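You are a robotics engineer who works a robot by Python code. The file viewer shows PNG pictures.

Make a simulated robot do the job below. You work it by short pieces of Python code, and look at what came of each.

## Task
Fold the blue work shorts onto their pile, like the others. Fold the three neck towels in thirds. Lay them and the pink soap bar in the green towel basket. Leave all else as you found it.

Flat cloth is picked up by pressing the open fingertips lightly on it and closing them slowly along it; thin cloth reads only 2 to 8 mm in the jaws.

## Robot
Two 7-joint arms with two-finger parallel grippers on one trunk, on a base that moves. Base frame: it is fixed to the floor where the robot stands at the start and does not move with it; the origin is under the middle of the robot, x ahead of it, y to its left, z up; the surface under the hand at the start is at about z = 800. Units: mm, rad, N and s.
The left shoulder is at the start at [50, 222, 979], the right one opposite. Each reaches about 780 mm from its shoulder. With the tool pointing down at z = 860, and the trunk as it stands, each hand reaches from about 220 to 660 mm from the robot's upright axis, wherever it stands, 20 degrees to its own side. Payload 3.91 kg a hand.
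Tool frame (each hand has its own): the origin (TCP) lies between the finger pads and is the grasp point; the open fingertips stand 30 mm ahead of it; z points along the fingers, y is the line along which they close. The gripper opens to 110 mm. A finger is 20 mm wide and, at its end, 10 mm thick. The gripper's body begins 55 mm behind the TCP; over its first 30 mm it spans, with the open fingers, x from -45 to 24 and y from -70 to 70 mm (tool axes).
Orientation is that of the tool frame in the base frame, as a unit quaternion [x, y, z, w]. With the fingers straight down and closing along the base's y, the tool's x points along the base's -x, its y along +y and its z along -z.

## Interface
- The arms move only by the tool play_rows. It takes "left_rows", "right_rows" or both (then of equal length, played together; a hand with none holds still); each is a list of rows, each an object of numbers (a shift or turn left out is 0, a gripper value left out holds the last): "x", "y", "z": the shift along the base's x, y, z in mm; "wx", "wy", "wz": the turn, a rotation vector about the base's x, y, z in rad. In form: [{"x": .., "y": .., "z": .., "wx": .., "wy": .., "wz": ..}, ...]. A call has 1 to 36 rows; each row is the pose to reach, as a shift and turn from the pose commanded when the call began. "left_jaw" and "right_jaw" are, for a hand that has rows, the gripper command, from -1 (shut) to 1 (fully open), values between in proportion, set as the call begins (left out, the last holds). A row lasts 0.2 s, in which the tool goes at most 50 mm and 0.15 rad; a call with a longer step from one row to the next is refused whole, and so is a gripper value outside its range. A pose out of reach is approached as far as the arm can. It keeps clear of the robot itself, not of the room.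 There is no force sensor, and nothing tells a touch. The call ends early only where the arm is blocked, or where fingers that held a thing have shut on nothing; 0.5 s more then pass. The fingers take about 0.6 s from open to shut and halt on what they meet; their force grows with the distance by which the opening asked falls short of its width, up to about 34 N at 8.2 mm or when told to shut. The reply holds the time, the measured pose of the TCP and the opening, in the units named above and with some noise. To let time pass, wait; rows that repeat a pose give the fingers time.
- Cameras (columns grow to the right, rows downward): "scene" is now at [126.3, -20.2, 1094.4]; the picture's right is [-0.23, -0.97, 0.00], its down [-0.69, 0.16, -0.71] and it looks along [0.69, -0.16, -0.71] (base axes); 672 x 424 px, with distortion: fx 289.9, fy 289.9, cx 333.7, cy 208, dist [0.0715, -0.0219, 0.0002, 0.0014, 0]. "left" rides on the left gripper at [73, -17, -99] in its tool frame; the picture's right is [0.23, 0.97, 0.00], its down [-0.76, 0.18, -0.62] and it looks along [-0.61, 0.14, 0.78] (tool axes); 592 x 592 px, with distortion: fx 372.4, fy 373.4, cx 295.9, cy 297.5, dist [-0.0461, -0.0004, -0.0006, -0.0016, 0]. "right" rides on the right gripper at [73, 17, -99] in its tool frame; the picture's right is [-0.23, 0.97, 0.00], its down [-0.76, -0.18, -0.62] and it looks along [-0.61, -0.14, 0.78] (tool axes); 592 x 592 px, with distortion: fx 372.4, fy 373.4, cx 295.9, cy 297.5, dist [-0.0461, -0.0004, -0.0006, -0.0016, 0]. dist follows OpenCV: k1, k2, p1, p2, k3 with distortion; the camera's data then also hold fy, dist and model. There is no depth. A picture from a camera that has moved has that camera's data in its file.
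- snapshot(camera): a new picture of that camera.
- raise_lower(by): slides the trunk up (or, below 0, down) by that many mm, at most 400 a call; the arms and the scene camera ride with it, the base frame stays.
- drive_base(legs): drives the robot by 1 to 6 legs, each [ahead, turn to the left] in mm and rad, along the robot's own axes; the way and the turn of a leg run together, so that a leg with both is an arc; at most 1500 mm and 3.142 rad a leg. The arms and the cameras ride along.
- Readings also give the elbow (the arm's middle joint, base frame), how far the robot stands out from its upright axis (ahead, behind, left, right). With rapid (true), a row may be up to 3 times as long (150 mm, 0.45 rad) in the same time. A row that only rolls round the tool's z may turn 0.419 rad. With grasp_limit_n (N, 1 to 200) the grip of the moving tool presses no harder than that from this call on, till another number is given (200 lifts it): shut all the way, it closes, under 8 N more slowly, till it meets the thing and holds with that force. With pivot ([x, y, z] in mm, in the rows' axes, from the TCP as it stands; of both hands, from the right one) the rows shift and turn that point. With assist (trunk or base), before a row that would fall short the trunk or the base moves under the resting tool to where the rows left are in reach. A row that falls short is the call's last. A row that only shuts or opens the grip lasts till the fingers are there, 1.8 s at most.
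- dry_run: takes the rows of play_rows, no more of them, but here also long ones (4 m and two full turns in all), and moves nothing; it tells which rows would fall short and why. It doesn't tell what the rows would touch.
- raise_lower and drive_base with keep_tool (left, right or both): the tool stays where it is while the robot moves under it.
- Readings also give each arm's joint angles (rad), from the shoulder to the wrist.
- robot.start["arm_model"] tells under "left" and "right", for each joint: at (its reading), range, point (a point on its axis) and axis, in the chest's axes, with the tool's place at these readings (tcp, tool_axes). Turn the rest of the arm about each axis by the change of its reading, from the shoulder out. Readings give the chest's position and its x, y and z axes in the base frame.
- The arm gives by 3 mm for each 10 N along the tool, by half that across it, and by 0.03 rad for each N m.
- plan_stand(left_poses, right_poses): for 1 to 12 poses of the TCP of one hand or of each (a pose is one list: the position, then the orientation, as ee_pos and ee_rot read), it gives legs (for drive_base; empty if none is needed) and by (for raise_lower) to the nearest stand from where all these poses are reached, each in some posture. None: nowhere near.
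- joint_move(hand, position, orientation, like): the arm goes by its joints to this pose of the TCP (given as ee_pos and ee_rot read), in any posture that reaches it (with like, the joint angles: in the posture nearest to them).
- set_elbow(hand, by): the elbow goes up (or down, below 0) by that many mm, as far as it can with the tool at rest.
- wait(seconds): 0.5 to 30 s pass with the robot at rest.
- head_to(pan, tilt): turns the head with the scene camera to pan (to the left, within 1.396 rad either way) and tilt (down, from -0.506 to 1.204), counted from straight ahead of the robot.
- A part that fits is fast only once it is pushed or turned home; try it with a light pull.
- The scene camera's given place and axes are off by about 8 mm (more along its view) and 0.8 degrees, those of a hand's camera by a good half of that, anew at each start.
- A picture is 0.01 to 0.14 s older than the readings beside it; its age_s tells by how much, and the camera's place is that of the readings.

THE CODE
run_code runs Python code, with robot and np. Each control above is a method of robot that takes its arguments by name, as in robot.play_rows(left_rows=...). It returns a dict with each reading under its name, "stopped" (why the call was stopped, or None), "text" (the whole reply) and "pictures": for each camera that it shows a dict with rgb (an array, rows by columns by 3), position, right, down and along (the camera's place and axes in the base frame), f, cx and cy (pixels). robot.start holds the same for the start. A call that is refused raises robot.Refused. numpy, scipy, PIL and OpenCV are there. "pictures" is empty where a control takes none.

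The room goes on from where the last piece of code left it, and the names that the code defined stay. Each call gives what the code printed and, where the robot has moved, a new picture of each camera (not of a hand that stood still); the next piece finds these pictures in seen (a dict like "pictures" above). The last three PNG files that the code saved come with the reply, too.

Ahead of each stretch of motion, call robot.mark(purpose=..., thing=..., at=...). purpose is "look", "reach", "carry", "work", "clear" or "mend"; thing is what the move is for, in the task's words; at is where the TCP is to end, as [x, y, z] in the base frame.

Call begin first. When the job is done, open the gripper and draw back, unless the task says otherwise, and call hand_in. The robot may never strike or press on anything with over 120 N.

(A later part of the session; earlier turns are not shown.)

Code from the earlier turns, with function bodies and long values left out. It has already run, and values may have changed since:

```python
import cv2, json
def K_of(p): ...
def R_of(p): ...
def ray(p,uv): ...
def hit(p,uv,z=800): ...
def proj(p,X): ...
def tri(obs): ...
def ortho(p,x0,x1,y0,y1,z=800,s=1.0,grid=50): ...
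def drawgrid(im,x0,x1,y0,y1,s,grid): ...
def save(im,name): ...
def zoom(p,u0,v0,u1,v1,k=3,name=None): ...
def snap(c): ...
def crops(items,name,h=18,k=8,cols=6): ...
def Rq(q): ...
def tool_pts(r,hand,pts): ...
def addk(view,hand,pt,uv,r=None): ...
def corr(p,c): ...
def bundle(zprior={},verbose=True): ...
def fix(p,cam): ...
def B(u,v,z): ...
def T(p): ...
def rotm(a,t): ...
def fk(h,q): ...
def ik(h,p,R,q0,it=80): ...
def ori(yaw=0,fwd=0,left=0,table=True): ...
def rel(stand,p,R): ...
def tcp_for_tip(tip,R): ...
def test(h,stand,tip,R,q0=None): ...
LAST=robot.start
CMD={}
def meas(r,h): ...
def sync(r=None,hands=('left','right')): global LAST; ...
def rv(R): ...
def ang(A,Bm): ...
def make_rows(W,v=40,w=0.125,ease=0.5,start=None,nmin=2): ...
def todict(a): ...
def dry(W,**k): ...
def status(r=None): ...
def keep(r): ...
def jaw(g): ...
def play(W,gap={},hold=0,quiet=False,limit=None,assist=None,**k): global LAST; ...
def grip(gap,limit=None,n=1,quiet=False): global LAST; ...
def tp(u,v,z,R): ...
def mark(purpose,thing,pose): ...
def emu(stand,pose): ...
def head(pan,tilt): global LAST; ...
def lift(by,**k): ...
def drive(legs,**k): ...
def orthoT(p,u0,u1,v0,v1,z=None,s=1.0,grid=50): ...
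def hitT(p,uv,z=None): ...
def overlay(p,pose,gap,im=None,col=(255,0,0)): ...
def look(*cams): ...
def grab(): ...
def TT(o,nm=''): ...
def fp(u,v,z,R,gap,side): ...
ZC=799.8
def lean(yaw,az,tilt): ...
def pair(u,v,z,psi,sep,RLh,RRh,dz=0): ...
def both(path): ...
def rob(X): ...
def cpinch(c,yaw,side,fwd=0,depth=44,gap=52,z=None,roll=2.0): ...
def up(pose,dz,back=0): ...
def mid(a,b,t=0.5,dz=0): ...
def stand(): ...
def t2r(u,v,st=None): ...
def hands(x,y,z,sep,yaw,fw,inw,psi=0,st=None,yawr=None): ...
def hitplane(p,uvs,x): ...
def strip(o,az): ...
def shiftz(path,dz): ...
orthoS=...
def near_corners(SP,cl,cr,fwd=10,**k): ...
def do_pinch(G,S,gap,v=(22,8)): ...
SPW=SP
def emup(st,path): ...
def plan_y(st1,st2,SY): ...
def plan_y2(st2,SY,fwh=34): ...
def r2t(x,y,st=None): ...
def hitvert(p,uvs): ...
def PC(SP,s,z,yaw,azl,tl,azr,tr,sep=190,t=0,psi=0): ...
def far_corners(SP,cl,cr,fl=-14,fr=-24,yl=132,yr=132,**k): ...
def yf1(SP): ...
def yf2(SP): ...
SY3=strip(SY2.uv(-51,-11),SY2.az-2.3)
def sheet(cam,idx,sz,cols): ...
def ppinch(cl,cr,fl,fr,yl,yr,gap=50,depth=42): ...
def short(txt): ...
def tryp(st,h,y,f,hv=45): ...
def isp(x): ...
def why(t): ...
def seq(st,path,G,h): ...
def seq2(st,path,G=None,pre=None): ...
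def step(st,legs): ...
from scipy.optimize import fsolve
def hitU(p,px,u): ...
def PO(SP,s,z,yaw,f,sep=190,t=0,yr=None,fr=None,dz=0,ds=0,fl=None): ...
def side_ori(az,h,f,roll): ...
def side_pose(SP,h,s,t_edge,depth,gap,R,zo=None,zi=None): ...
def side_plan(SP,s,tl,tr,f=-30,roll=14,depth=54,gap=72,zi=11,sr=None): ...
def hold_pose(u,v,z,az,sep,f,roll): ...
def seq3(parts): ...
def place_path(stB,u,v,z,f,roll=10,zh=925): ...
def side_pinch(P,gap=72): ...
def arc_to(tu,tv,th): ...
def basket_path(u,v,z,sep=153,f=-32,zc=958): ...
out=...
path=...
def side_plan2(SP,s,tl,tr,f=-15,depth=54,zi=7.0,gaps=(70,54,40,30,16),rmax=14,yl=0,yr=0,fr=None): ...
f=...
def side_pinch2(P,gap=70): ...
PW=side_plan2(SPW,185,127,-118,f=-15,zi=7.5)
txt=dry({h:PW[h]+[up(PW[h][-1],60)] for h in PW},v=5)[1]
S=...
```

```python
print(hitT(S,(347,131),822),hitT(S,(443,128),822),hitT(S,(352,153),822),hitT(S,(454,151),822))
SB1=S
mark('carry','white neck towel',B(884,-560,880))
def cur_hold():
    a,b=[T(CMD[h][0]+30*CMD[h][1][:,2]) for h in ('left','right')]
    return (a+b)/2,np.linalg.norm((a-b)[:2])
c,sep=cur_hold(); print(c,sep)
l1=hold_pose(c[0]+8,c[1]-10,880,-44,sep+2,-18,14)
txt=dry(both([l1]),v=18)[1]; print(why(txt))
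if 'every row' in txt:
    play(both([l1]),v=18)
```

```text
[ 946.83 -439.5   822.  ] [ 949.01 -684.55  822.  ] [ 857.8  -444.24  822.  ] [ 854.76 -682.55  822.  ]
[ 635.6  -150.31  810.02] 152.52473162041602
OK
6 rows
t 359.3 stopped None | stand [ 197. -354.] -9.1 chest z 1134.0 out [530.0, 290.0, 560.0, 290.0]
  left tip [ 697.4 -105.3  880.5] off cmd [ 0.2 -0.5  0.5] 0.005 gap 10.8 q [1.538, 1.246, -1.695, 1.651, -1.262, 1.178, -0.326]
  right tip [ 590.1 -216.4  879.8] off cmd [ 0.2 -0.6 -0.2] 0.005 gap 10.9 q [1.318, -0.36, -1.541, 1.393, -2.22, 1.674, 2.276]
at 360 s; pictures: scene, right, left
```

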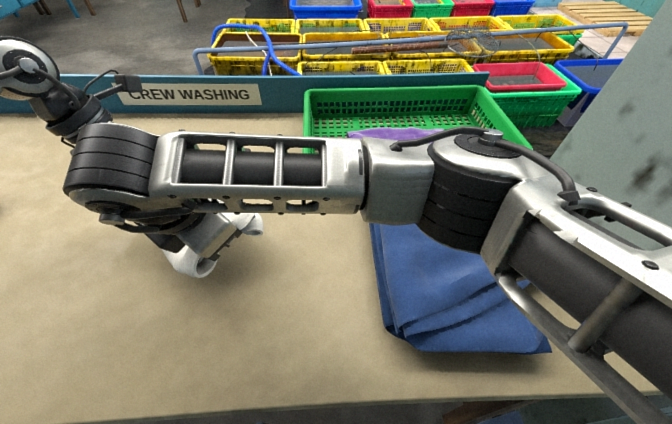

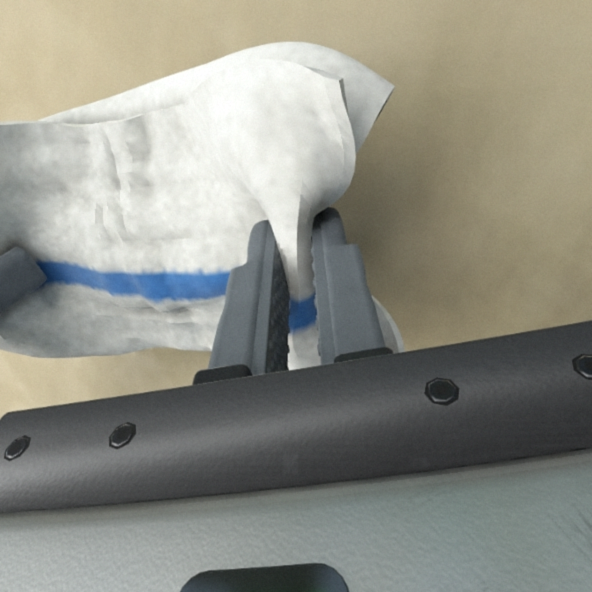

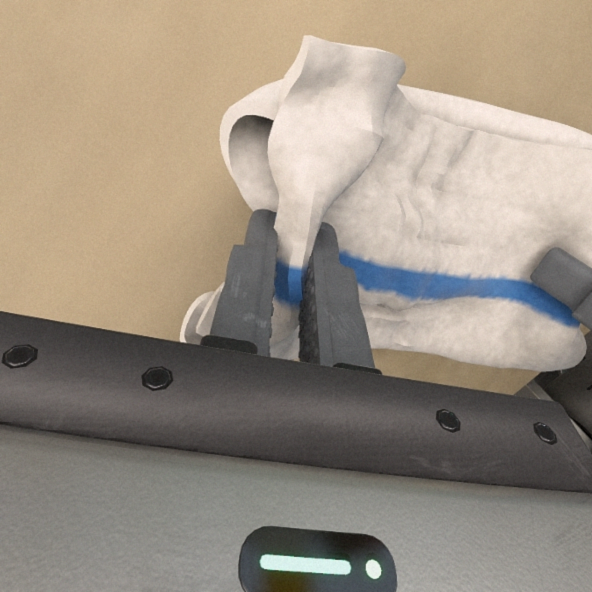

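```python
for f in (-24,-26,-28,-30,-32,-34):
    bp=[hold_pose(715,-270,955,-26,153,-22,14),hold_pose(795,-385,966,-10,153,-24,13.5),hold_pose(862,-475,962,-3,153,f,13),hold_pose(880,-552,942,0,153,f,12),hold_pose(880,-561,890,0,153,f,11),hold_pose(880,-561,843,0,153,f,10)]
    vv=[36,38,38,30,22,14]
    n,txt=dry(both(bp),v=vv); print(f,n,why(txt))
    if 'every row' in txt: break
fB=f
if 'every row' in txt:
    mark('carry','white neck towel',bp[-1][0])
    play(both(bp),v=vv)
    print(T(LAST['right_elbow']))
```

```text
-24 23 left hand would fall short: row 17, 18, 19, 20, 21, 22, 23 (row 17: the arm is stretched; short by 19.0 mm and 0.017 rad; no clear posture reaches the || right hand would fall short: row 16, 17, 18, 19, 20, 21, 22, 23 (row 16: the arm is stretched; short by 6.0 mm and 0.0 rad; no clear posture reaches t
-26 23 left hand would fall short: row 18, 19, 20, 21, 22, 23 (row 18: the arm is stretched; short by 10.0 mm and 0.0 rad; no clear posture reaches the last  || right hand would fall short: row 21, 22, 23 (row 21: the arm is stretched; short by 13.0 mm and 0.0 rad; the last pose is in reach with the trunk move
-28 23 left hand would fall short: row 20, 21, 22, 23 (row 20: the arm is stretched; short by 4.0 mm and 0.0 rad; the last pose is in reach with the trunk mo
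-30 23 OK
23 rows
t 366.4 stopped None | stand [ 197. -354.] -9.1 chest z 1134.2 out [740.0, 290.0, 290.0, 330.0]
  left tip [ 879.  -483.5  843. ] off cmd [-1.1  1.  -0.1] 0.004 gap 10.4 q [1.339, -0.339, -0.991, 0.134, -2.431, 0.909, 0.641]
  right tip [ 880.  -638.4  842.8] off cmd [ 0.  -1.  -0.2] 0.004 gap 10.4 q [1.318, 0.22, -1.227, 0.44, -1.735, 0.948, -0.087]
[ 485.58 -668.56 1067.  ]
at 366 s; pictures: scene, right, left
```

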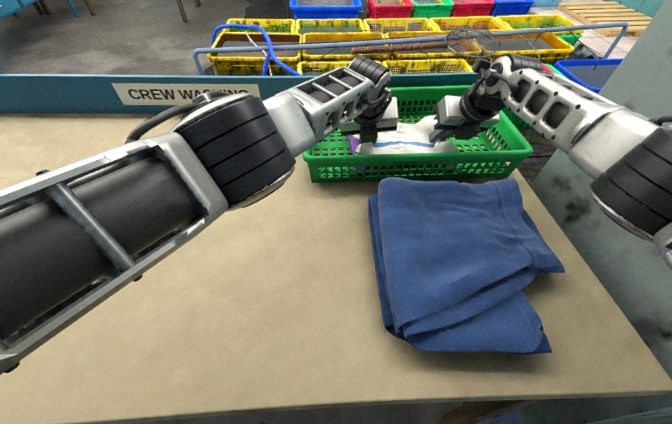

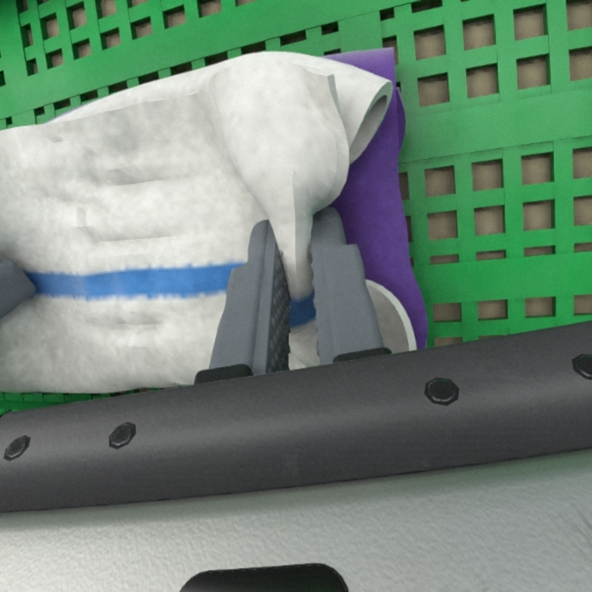

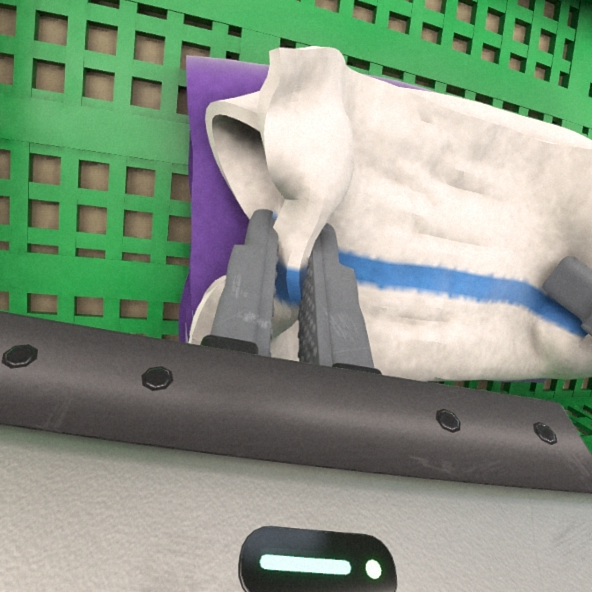

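```python
rel1=hold_pose(880,-561,845,0,172,fB,10); rel2=hold_pose(880,-561,848,0,208,fB,10)
txt=dry(both([rel1,rel2]))[1]; print(why(txt))
mark('clear','white neck towel',rel2[0])
play(both([rel1]),v=10,ease=0,nmin=1,gap={'left':28,'right':28},quiet=True)
play(both([rel2]),v=19,ease=0,nmin=1,gap={'left':64,'right':64})
```

```text
OK
1 rows
t 368.6 stopped None | stand [ 197. -354.] -9.1 chest z 1134.6 out [750.0, 290.0, 290.0, 330.0]
  left tip [ 880.1 -456.9  847.9] off cmd [ 0.   0.  -0.2] 0.004 gap 64.6 q [1.251, -0.11, -1.093, 0.56, -2.417, 1.058, 0.777]
  right tip [ 879.6 -664.9  847.3] off cmd [-0.4  0.  -0.7] 0.004 gap 64.4 q [1.339, 0.213, -1.194, 0.332, -1.695, 0.963, -0.206]
at 369 s; pictures: scene, right, left
```

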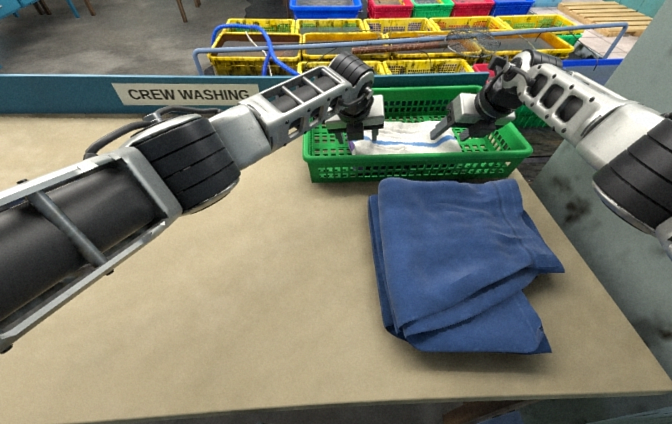

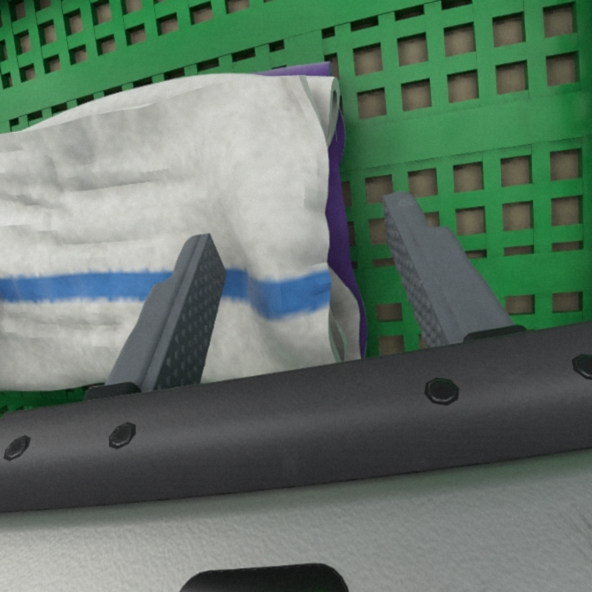

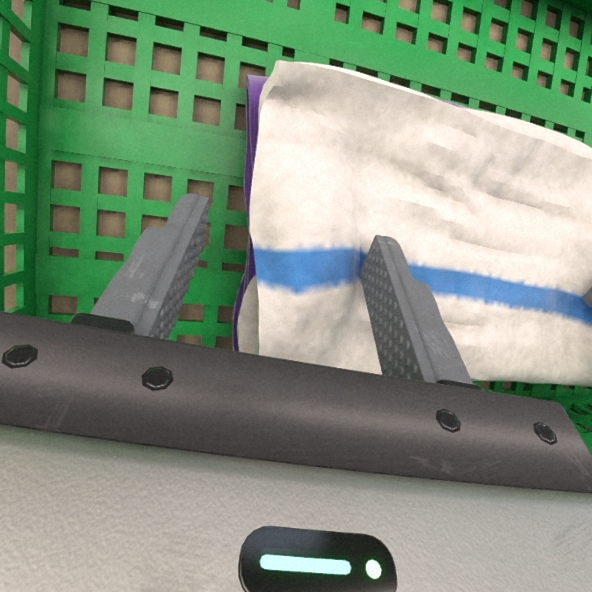

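```python
S,L,Rr=look('scene','left','right')
def sweep_h(pa,pb,u0,u1,v0,v1,zs,k=1.5,win=21):
    sc=[]
    for z in zs:
        ims=[]
        for p in (pa,pb):
            g=cv2.cvtColor(orthoT(p,u0,u1,v0,v1,z=z,s=k,grid=0),cv2.COLOR_RGB2GRAY).astype(np.float32)
            g=cv2.GaussianBlur(g,(0,0),1.2); ims.append(g-cv2.GaussianBlur(g,(0,0),7))
        a,b=ims; f=lambda x:cv2.boxFilter(x,-1,(win,win))
        sc.append(f(a*b)/np.sqrt(f(a*a)*f(b*b)+1e-2))
    sc=np.array(sc); return np.array(zs)[sc.argmax(0)],sc.max(0)
zs=list(range(800,880,2))
H,C=sweep_h(L,Rr,790,970,-700,-420,zs,win=31)
for u in (930,905,880,855,830):
    print(u,[ (int(H[int((970-u)*1.5),int((-420-v)*1.5)]) if C[int((970-u)*1.5),int((-420-v)*1.5)]>0.6 else 0) for v in range(-445,-690,-20)])
save(np.vstack([orthoT(p,780,980,-720,-400,z=838,s=2.8) for p in (L,Rr)]),'a.png')
zoom(S,300,80,540,190,k=5,name='b.png')
```

```text
930 [0, 0, 0, 0, 812, 852, 854, 854, 0, 0, 0, 808, 0]
905 [802, 804, 0, 0, 842, 840, 840, 830, 838, 0, 0, 0, 810]
880 [0, 804, 0, 0, 844, 842, 840, 840, 0, 0, 0, 818, 818]
855 [814, 0, 816, 804, 0, 854, 842, 0, 0, 836, 0, 0, 0]
830 [0, 0, 0, 0, 0, 0, 858, 876, 0, 840, 832, 830, 0]
at 369 s; pictures: a.png, b.png
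```

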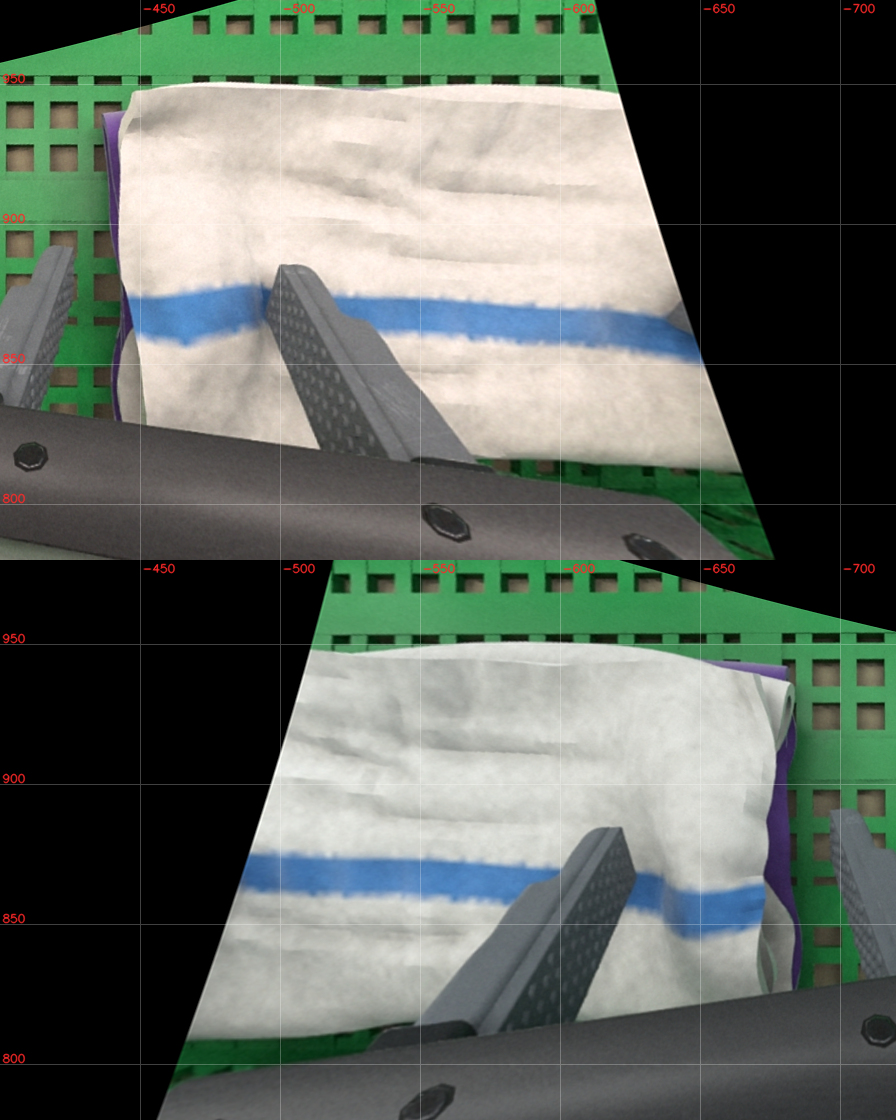

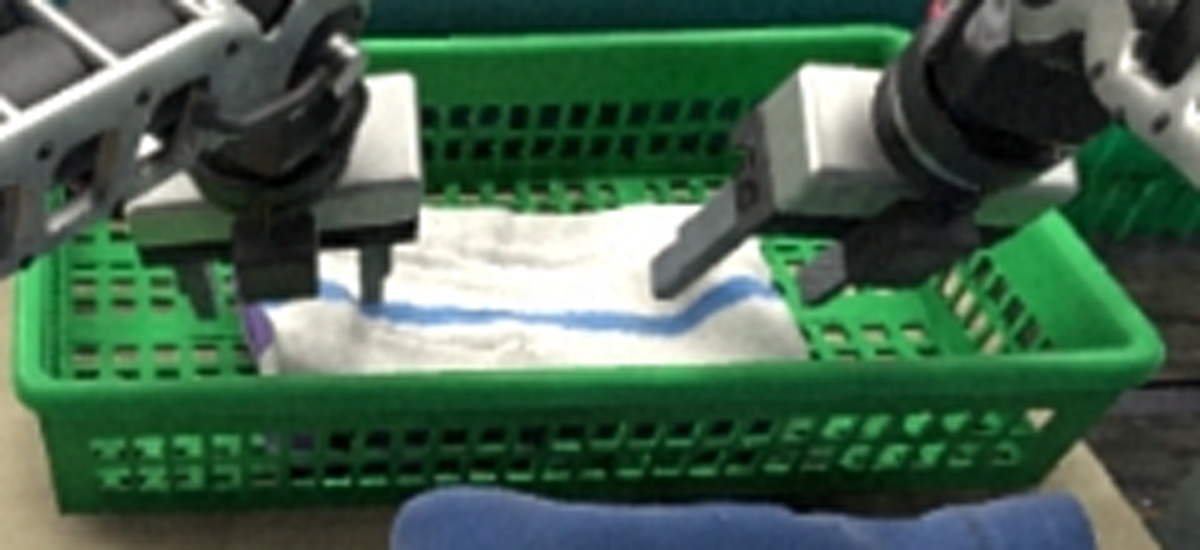

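```python
for f in (-31,-33,-35):
    stroke=[hold_pose(876,-561,845,0,226,f,9),hold_pose(875,-561,844,0,292,f,7),hold_pose(874,-560,862,0,306,f,7),hold_pose(868,-540,915,0,290,f,9)]
    n,txt=dry(both(stroke),v=[10,14,18,30]); print(f,n,why(txt))
    if 'every row' in txt: break
if 'every row' in txt:
    mark('clear','white neck towel',stroke[-1][0])
    play(both(stroke),v=[10,14,18,30])
    print(T(LAST['right_elbow']))
    S,L,Rr=look('scene','left','right')
    save(np.vstack([orthoT(p,780,980,-720,-400,z=840,s=2.8) for p in (L,Rr)]),'a.png')
    zoom(S,300,80,540,190,k=5,name='b.png')
```

```text
-31 8 OK
8 rows
t 370.5 stopped None | stand [ 197. -354.] -9.1 chest z 1134.6 out [740.0, 290.0, 330.0, 390.0]
  left tip [ 868.7 -395.2  915.5] off cmd [ 0.5 -0.4  0.5] 0.008 gap 64.6 q [1.258, 0.176, -1.075, 1.054, -2.391, 1.314, 0.878]
  right tip [ 867.5 -685.6  915. ] off cmd [-0.5 -0.5  0. ] 0.002 gap 64.4 q [1.403, 0.414, -1.237, 0.684, -1.744, 1.07, 0.002]
[ 466.85 -722.65 1094.  ]
at 371 s; pictures: scene, right, left, a.png, b.png
```

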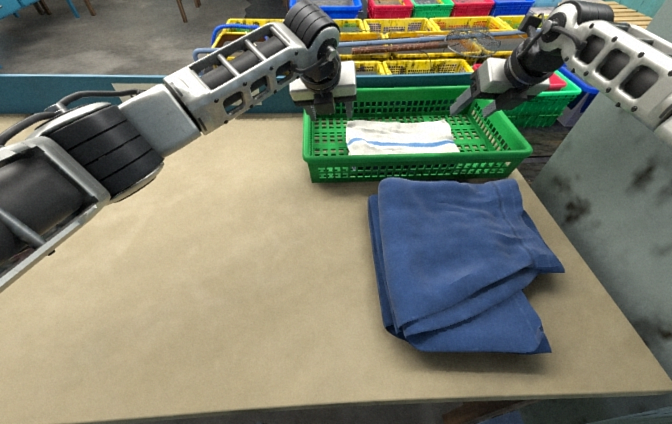

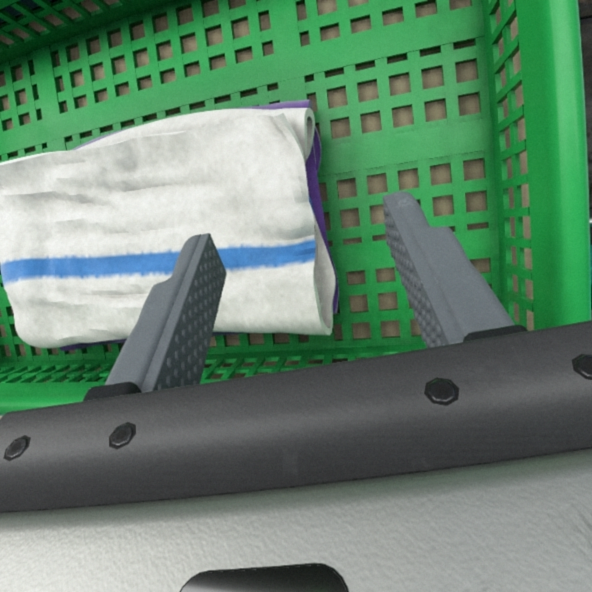

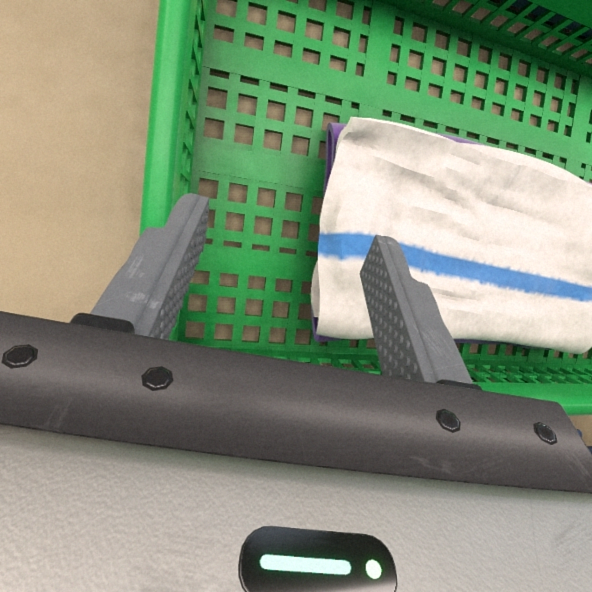

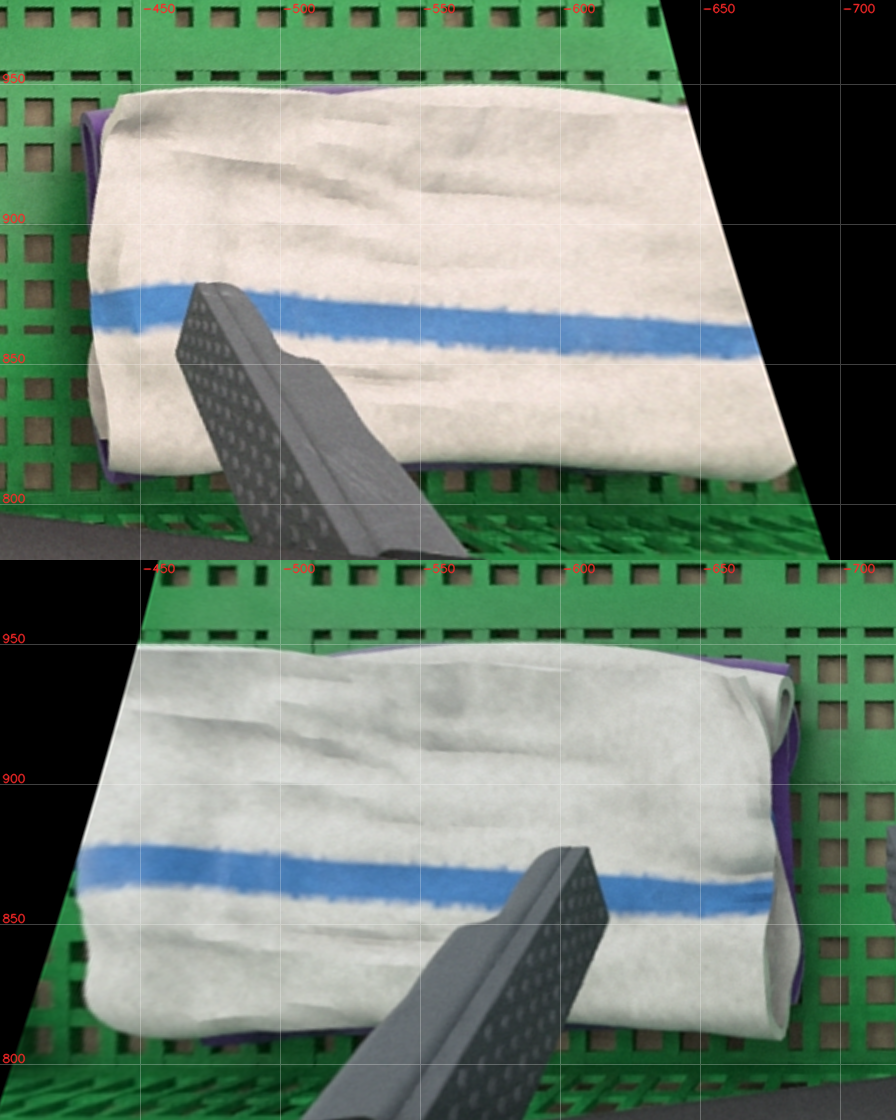

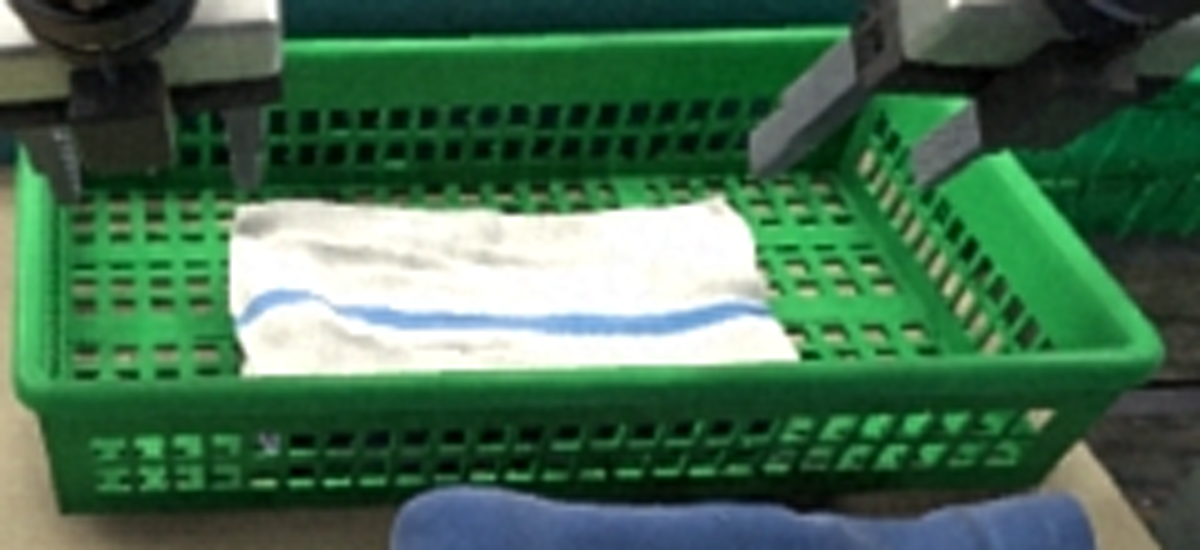

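```python
for f in (-12,-16,-20,-24):
    Rs=ori(288,f,0); gs=tp(705,297,809,Rs)
    go=[tp(790,-150,935,ori(215,-24,4)),tp(720,180,915,ori(275,f,0)),up(gs,62)]
    Rp=ori(180,f,0); ps=tp(880,-394,812,Rp)
    back=[up(gs,50),tp(730,120,915,ori(265,f,0)),tp(830,-250,925,ori(200,f,0)),up(ps,95),ps]
    print(f,why(dry({'left':go+[gs]})[1]),'|',why(dry({'left':go+[gs]+back})[1]))
```

```text
-12 left hand would fall short: row 20, 21, 22 (row 20: joint 4 at its end (1 is at the shoulder | left hand would fall short: row 17, 18, 33, 34, 35, 36 (row 17: the arm is stretched; short by 44.0 mm and 0.0 rad; no clear posture reaches the last 
-16 left hand would fall short: row 21, 22 (row 21: the arm is stretched; short by 21.0 mm and 0.0 rad; the last pose is in reach with the trunk moved by  | left hand would fall short: row 17, 34, 35, 36 (row 17: the arm is stretched; short by 20.0 mm and 0.0 rad; no clear posture reaches the last pose fro
-20 OK | left hand would fall short: row 35, 36 (row 35: the arm is stretched; short by 20.0 mm and 0.0 rad; the last pose is in reach with the trunk moved by 
-24 OK | OK
at 371 s; pictures: scene
```

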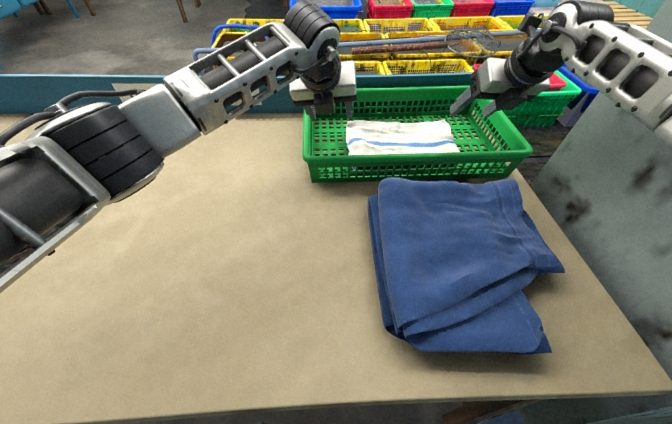

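```python
fS=-23
Rs=ori(288,fS,0); gs=tp(705,297,813,Rs)
go=[tp(800,-170,935,ori(212,-26,4)),tp(722,190,915,ori(276,fS,0)),up(gs,58)]
n,txt=dry({'left':go},v=[46,46,30],w=0.14); print(n,why(txt))
if 'every row' in txt:
    mark('reach','pink soap bar',gs)
    play({'left':go},v=[46,46,30],w=0.14,gap={'left':68})
    L=look('left'); save(overlay(L,gs,68),'a.png')
    save(orthoT(L,600,800,200,400,z=826,s=4,grid=20),'b.png')
```

```text
19 OK
19 rows
t 374.8 stopped None | stand [ 197. -354.] -9.1 chest z 1134.6 out [740.0, 290.0, 750.0, 390.0]
  left tip [705.8 296.2 871.3] off cmd [ 0.8 -0.9  0.3] 0.003 gap 68.5 q [1.175, 1.025, -0.859, 0.513, -2.391, 1.529, 1.47]
  right tip [ 867.9 -685.6  914.7] off cmd [-0.1 -0.6 -0.3] 0.003 gap 64.4 q [1.403, 0.414, -1.236, 0.682, -1.742, 1.07, -0.002]
at 375 s; pictures: scene, left, a.png, b.png
```

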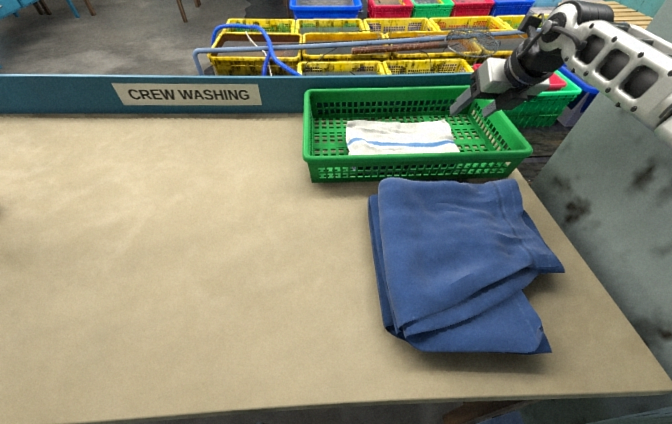

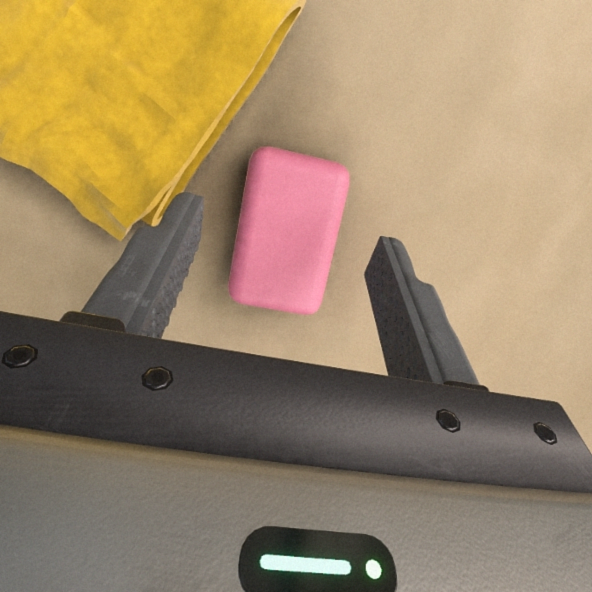

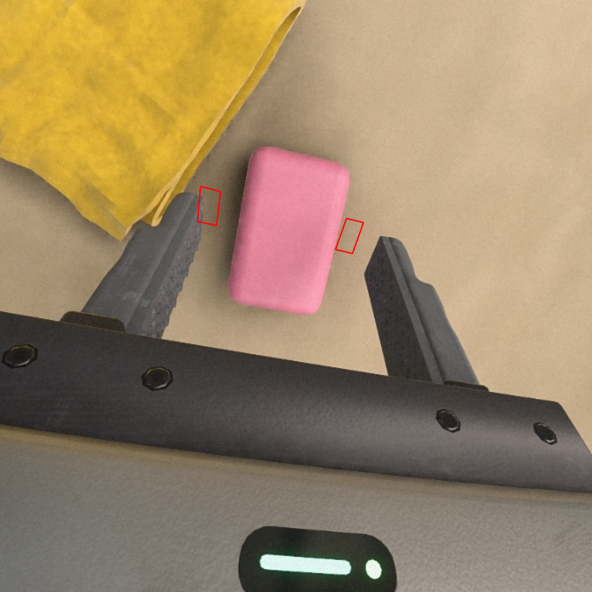

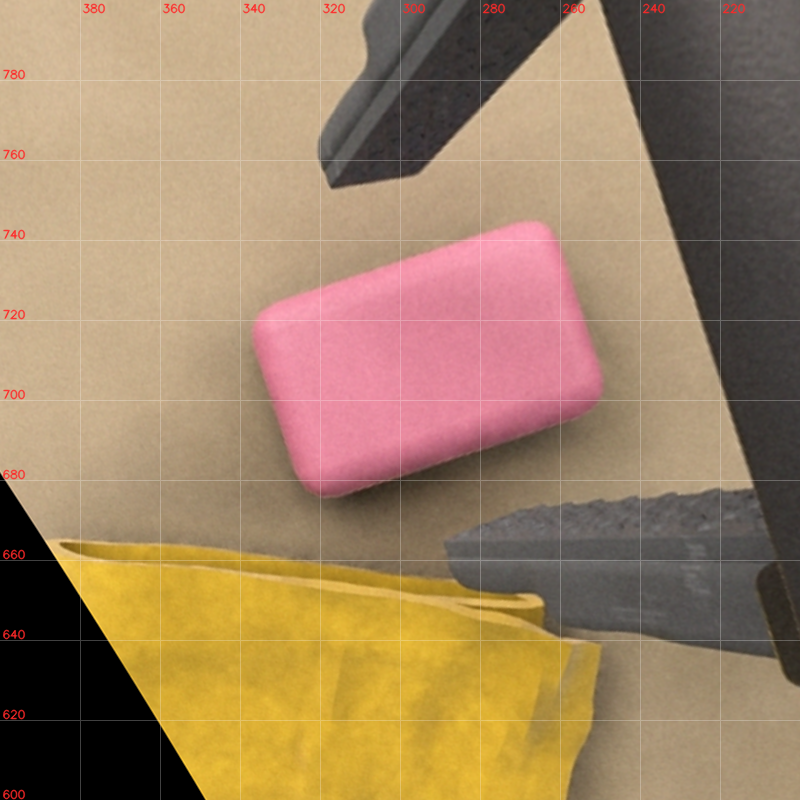

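```python
gs=tp(709.4,296,813,Rs)
Rp=ori(180,fS,0); ps=tp(878,-393,818,Rp)
back=[up(gs,50),tp(735,120,915,ori(265,fS,0)),tp(835,-255,930,ori(200,fS,0)),up(ps,90)]
txt=dry({'left':[up(gs,30),gs]+back+[ps]})[1]; print(why(txt))
txt=dry({'left':[up(gs,30),gs]})[1]; print(why(txt))
if 'every row' in txt:
    play({'left':[up(gs,32),gs]},v=[20,14],quiet=True)
    grip({'left':0},limit=16)
```

```text
OK
OK
t 377.9 stopped None | stand [ 197. -354.] -9.1 chest z 1133.8 out [740.0, 290.0, 740.0, 390.0]
  left tip [708.6 295.4 813.9] off cmd [-0.7 -0.7  0.9] 0.003 gap 53.6 q [1.192, 0.869, -0.857, 0.19, -2.429, 1.323, 1.398]
  right tip [ 867.8 -685.4  914.8] off cmd [-0.2 -0.4 -0.2] 0.003 gap 64.4 q [1.403, 0.414, -1.236, 0.682, -1.742, 1.072, 0.0]
at 378 s; pictures: scene, left
```

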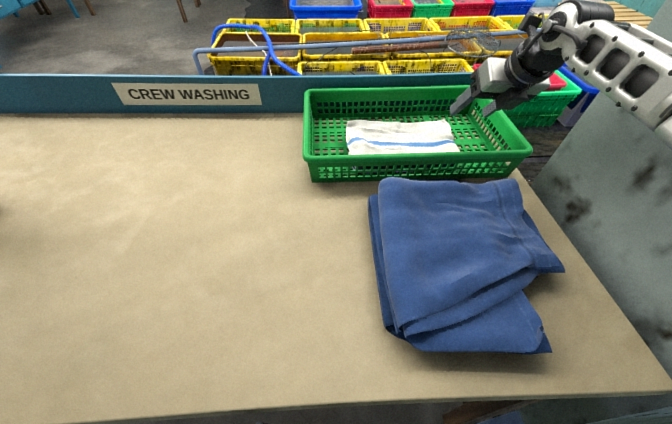

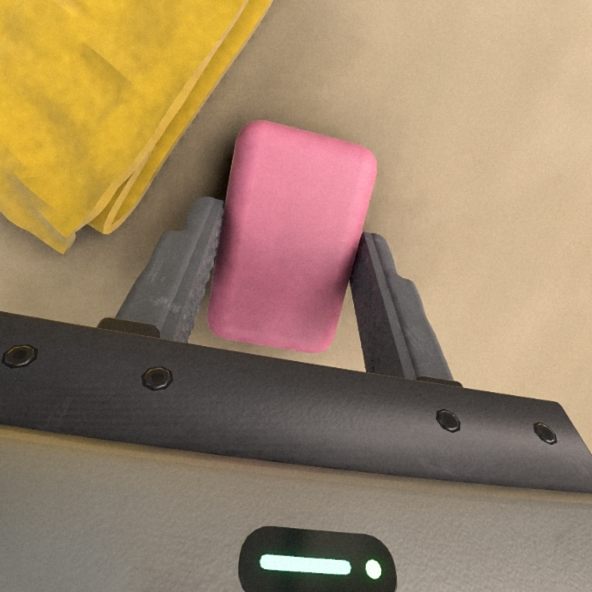

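```python
mark('carry','pink soap bar',ps)
play({'left':back},v=[20,44,46,34],w=0.14)
S,L=look('scene','left')
save(np.hstack([orthoT(L,760,1060,-480,-310,z=z,s=3,grid=20) for z in (803,822,875)]),'a.png')
```

```text
21 rows
t 382.7 stopped None | stand [ 197. -354.] -9.1 chest z 1135.1 out [740.0, 290.0, 290.0, 390.0]
  left tip [ 878.5 -392.6  907.6] off cmd [ 0.4  0.2 -0.4] 0.007 gap 53.6 q [1.407, -0.035, -1.171, 0.592, -2.278, 1.356, 0.756]
  right tip [ 868.  -685.4  914.7] off cmd [-0.  -0.4 -0.3] 0.003 gap 64.4 q [1.401, 0.414, -1.236, 0.681, -1.742, 1.07, -0.002]
at 383 s; pictures: scene, left, a.png
```

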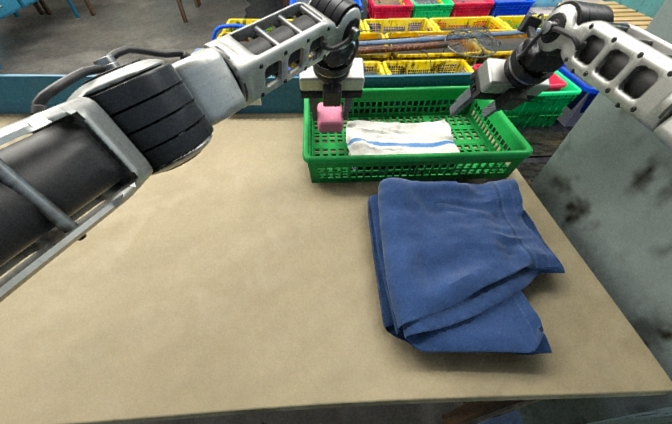

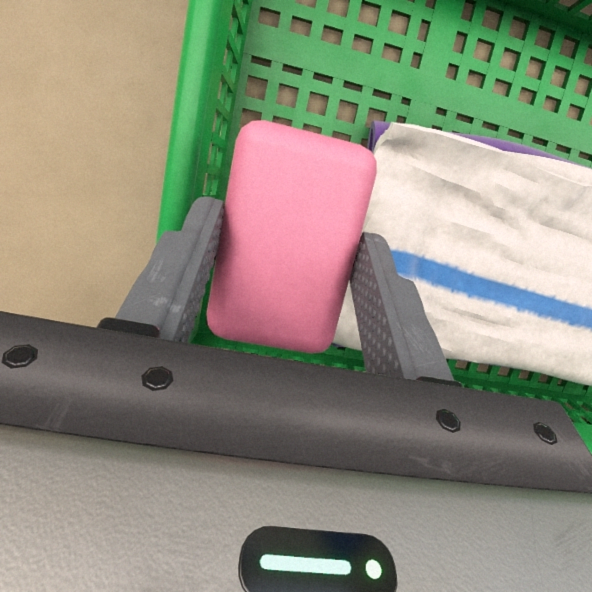

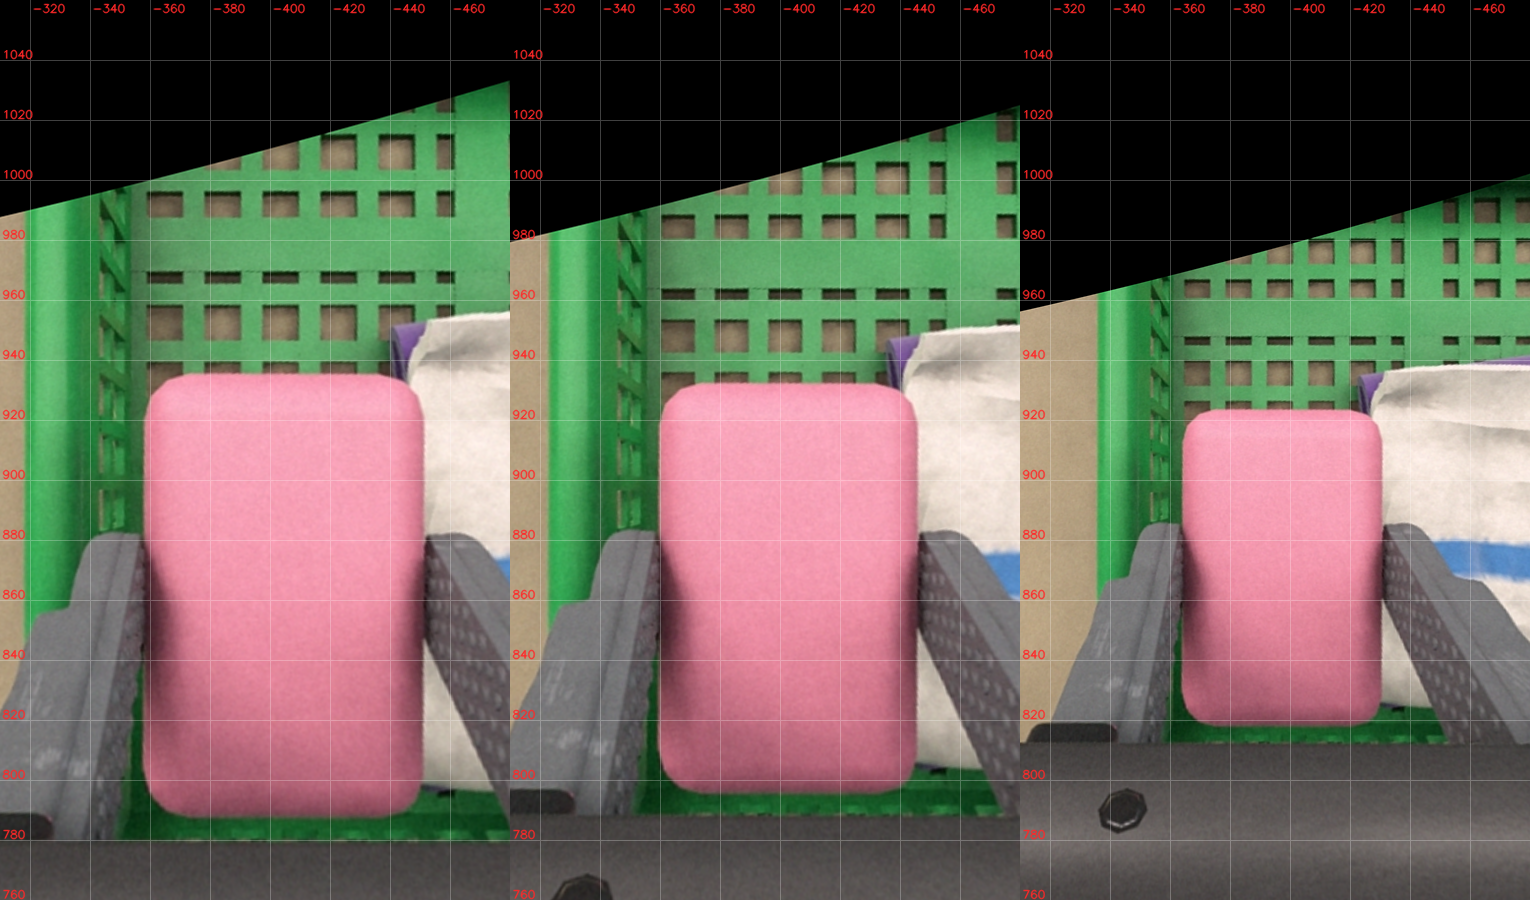

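```python
ps=tp(878,-396,818,Rp)
txt=dry({'left':[up(ps,45),ps]},v=[22,12])[1]; print(why(txt))
if 'every row' in txt:
    play({'left':[up(ps,45),ps]},v=[22,12])
    L1=look('left')
    mark('clear','pink soap bar',up(ps,100))
    grip({'left':61.5},quiet=True)
    play({'left':[up(ps,45),up(ps,100)]},v=[18,30])
    save(L1['rgb'],'a.png')
```

```text
OK
8 rows
t 384.6 stopped None | stand [ 197. -354.] -9.1 chest z 1135.2 out [740.0, 290.0, 290.0, 390.0]
  left tip [ 878.8 -396.2  819.8] off cmd [ 0.7 -0.3  1.7] 0.007 gap 53.8 q [1.306, -0.15, -1.21, 0.328, -2.292, 1.126, 0.695]
  right tip [ 867.4 -685.6  915.3] off cmd [-0.6 -0.5  0.3] 0.003 gap 64.4 q [1.401, 0.414, -1.236, 0.682, -1.742, 1.07, -0.002]
6 rows
t 386.8 stopped None | stand [ 197. -354.] -9.1 chest z 1135.1 out [740.0, 290.0, 290.0, 390.0]
  left tip [ 878.4 -395.9  918.6] off cmd [0.4 0.1 0.6] 0.003 gap 61.6 q [1.436, -0.049, -1.187, 0.567, -2.243, 1.365, 0.747]
  right tip [ 867.8 -685.5  914.8] off cmd [-0.2 -0.5 -0.2] 0.003 gap 64.4 q [1.401, 0.414, -1.236, 0.681, -1.742, 1.07, -0.002]
at 387 s; pictures: scene, left, a.png
```

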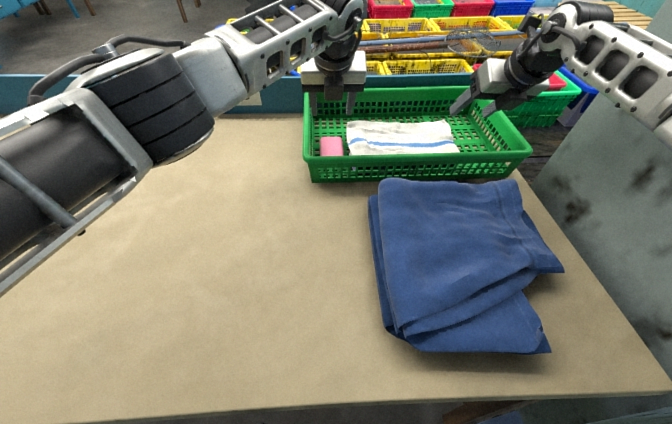

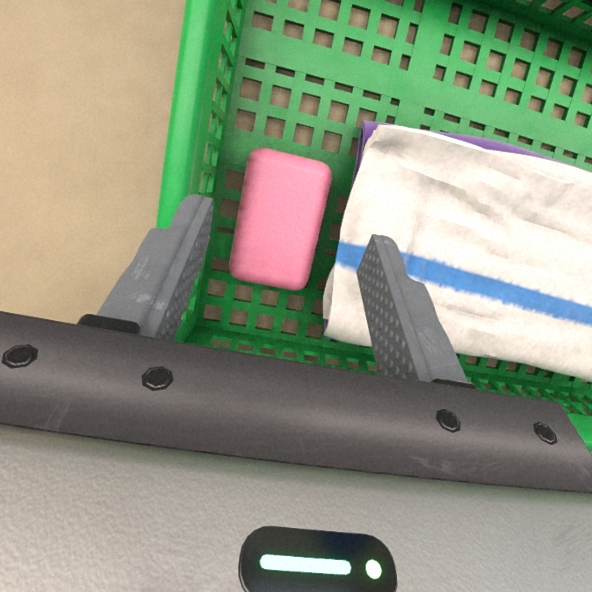

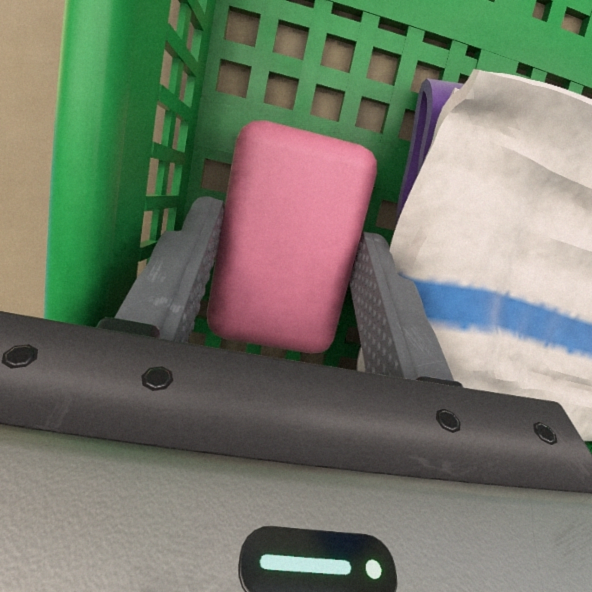

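```python
cz=LAST['chest position'][2]
for stY in [(145,-230,66,cz),(145,-200,66,cz),(145,-200,60,cz),(145,-160,62,cz)]:
    for f in (-22,-28):
        PY=side_plan2(SY3,-224,120,-122,f=f,zi=8.5)
        hov=(up(PY['left'][0],55),up(PY['right'][0],55))
        c=r2t(470,50,stY)
        print(stY[:3],f,seq3([(stY,[hov]+[(PY['left'][i],PY['right'][i]) for i in (0,1,4)]+[(up(PY['left'][4],70),up(PY['right'][4],70)),hold_pose(c[0],c[1],960,stY[2],153,-26,13.5)])]))
```

```text
(145, -230, 66) -22 right hand would fall short: row 1, 2, 3, 4, 5 (row 1: the arm is stretched; short by 14.0 mm and 0.07 rad; another posture of the arm reaches the las
(145, -230, 66) -28 right hand would fall short: row 2, 4 (row 2: the arm is stretched; short by 12.0 mm and 0.0 rad; another posture of the arm reaches the last pose; wi
(145, -200, 66) -22 OK
(145, -200, 66) -28 OK
(145, -200, 60) -22 right hand would fall short: row 1, 2, 3, 4, 5 (row 1: the arm is stretched; short by 15.0 mm and 0.052 rad; another posture of the arm reaches the la
(145, -200, 60) -28 OK
(145, -160, 62) -22 OK
(145, -160, 62) -28 OK
at 387 s; pictures: scene
```

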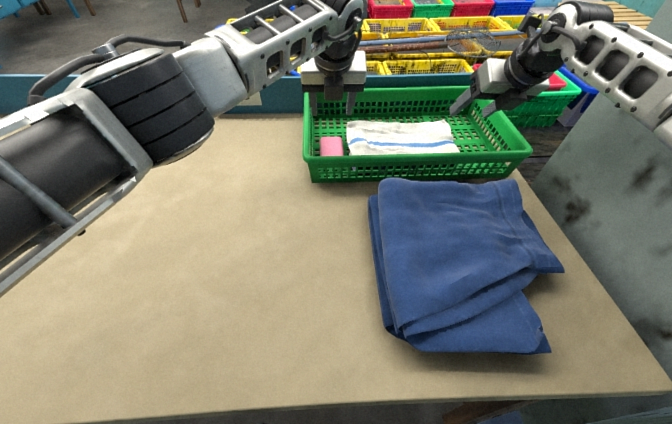

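```python
def two_arcs(h1,tu,tv,th,x0=(-130,250)):
    st=stand(); a1=np.radians(h1-st[2]); a2=np.radians(th-h1)
    x=fsolve(lambda x:np.array(step(st,[[x[0],a1],[x[1],a2]])[:2])-[tu,tv],x0)
    return [[float(x[0]),float(a1)],[float(x[1]),float(a2)]]
legs=two_arcs(92,143,-175,65); print(legs,step(stand(),legs[:1]))
PY=side_plan2(SY3,-224,120,-122,f=-26,zi=8.5)
mark('reach','yellow neck towel',PY['left'][0])
drive(legs)
```

```text
[[-167.5944993771991, 1.7637029118347831], [284.334478850104, -0.47123889803846897]] (np.float64(86.83588075313865), np.float64(-451.0554656101321), np.float64(92.0))
drive took 6.4
t 393.2 stopped None | stand [ 142. -173.] 65.2 chest z 1135.1 out [740.0, 290.0, 290.0, 390.0]
  left tip [373.2 471.8 917.8] off cmd [0. 0. 0.] 0.0 gap 61.6 q [1.436, -0.047, -1.189, 0.569, -2.243, 1.363, 0.747]
  right tip [648.7 381.9 914.6] off cmd [0. 0. 0.] 0.0 gap 64.4 q [1.401, 0.414, -1.237, 0.684, -1.742, 1.07, 0.0]
at 393 s; pictures: scene, right, left
```

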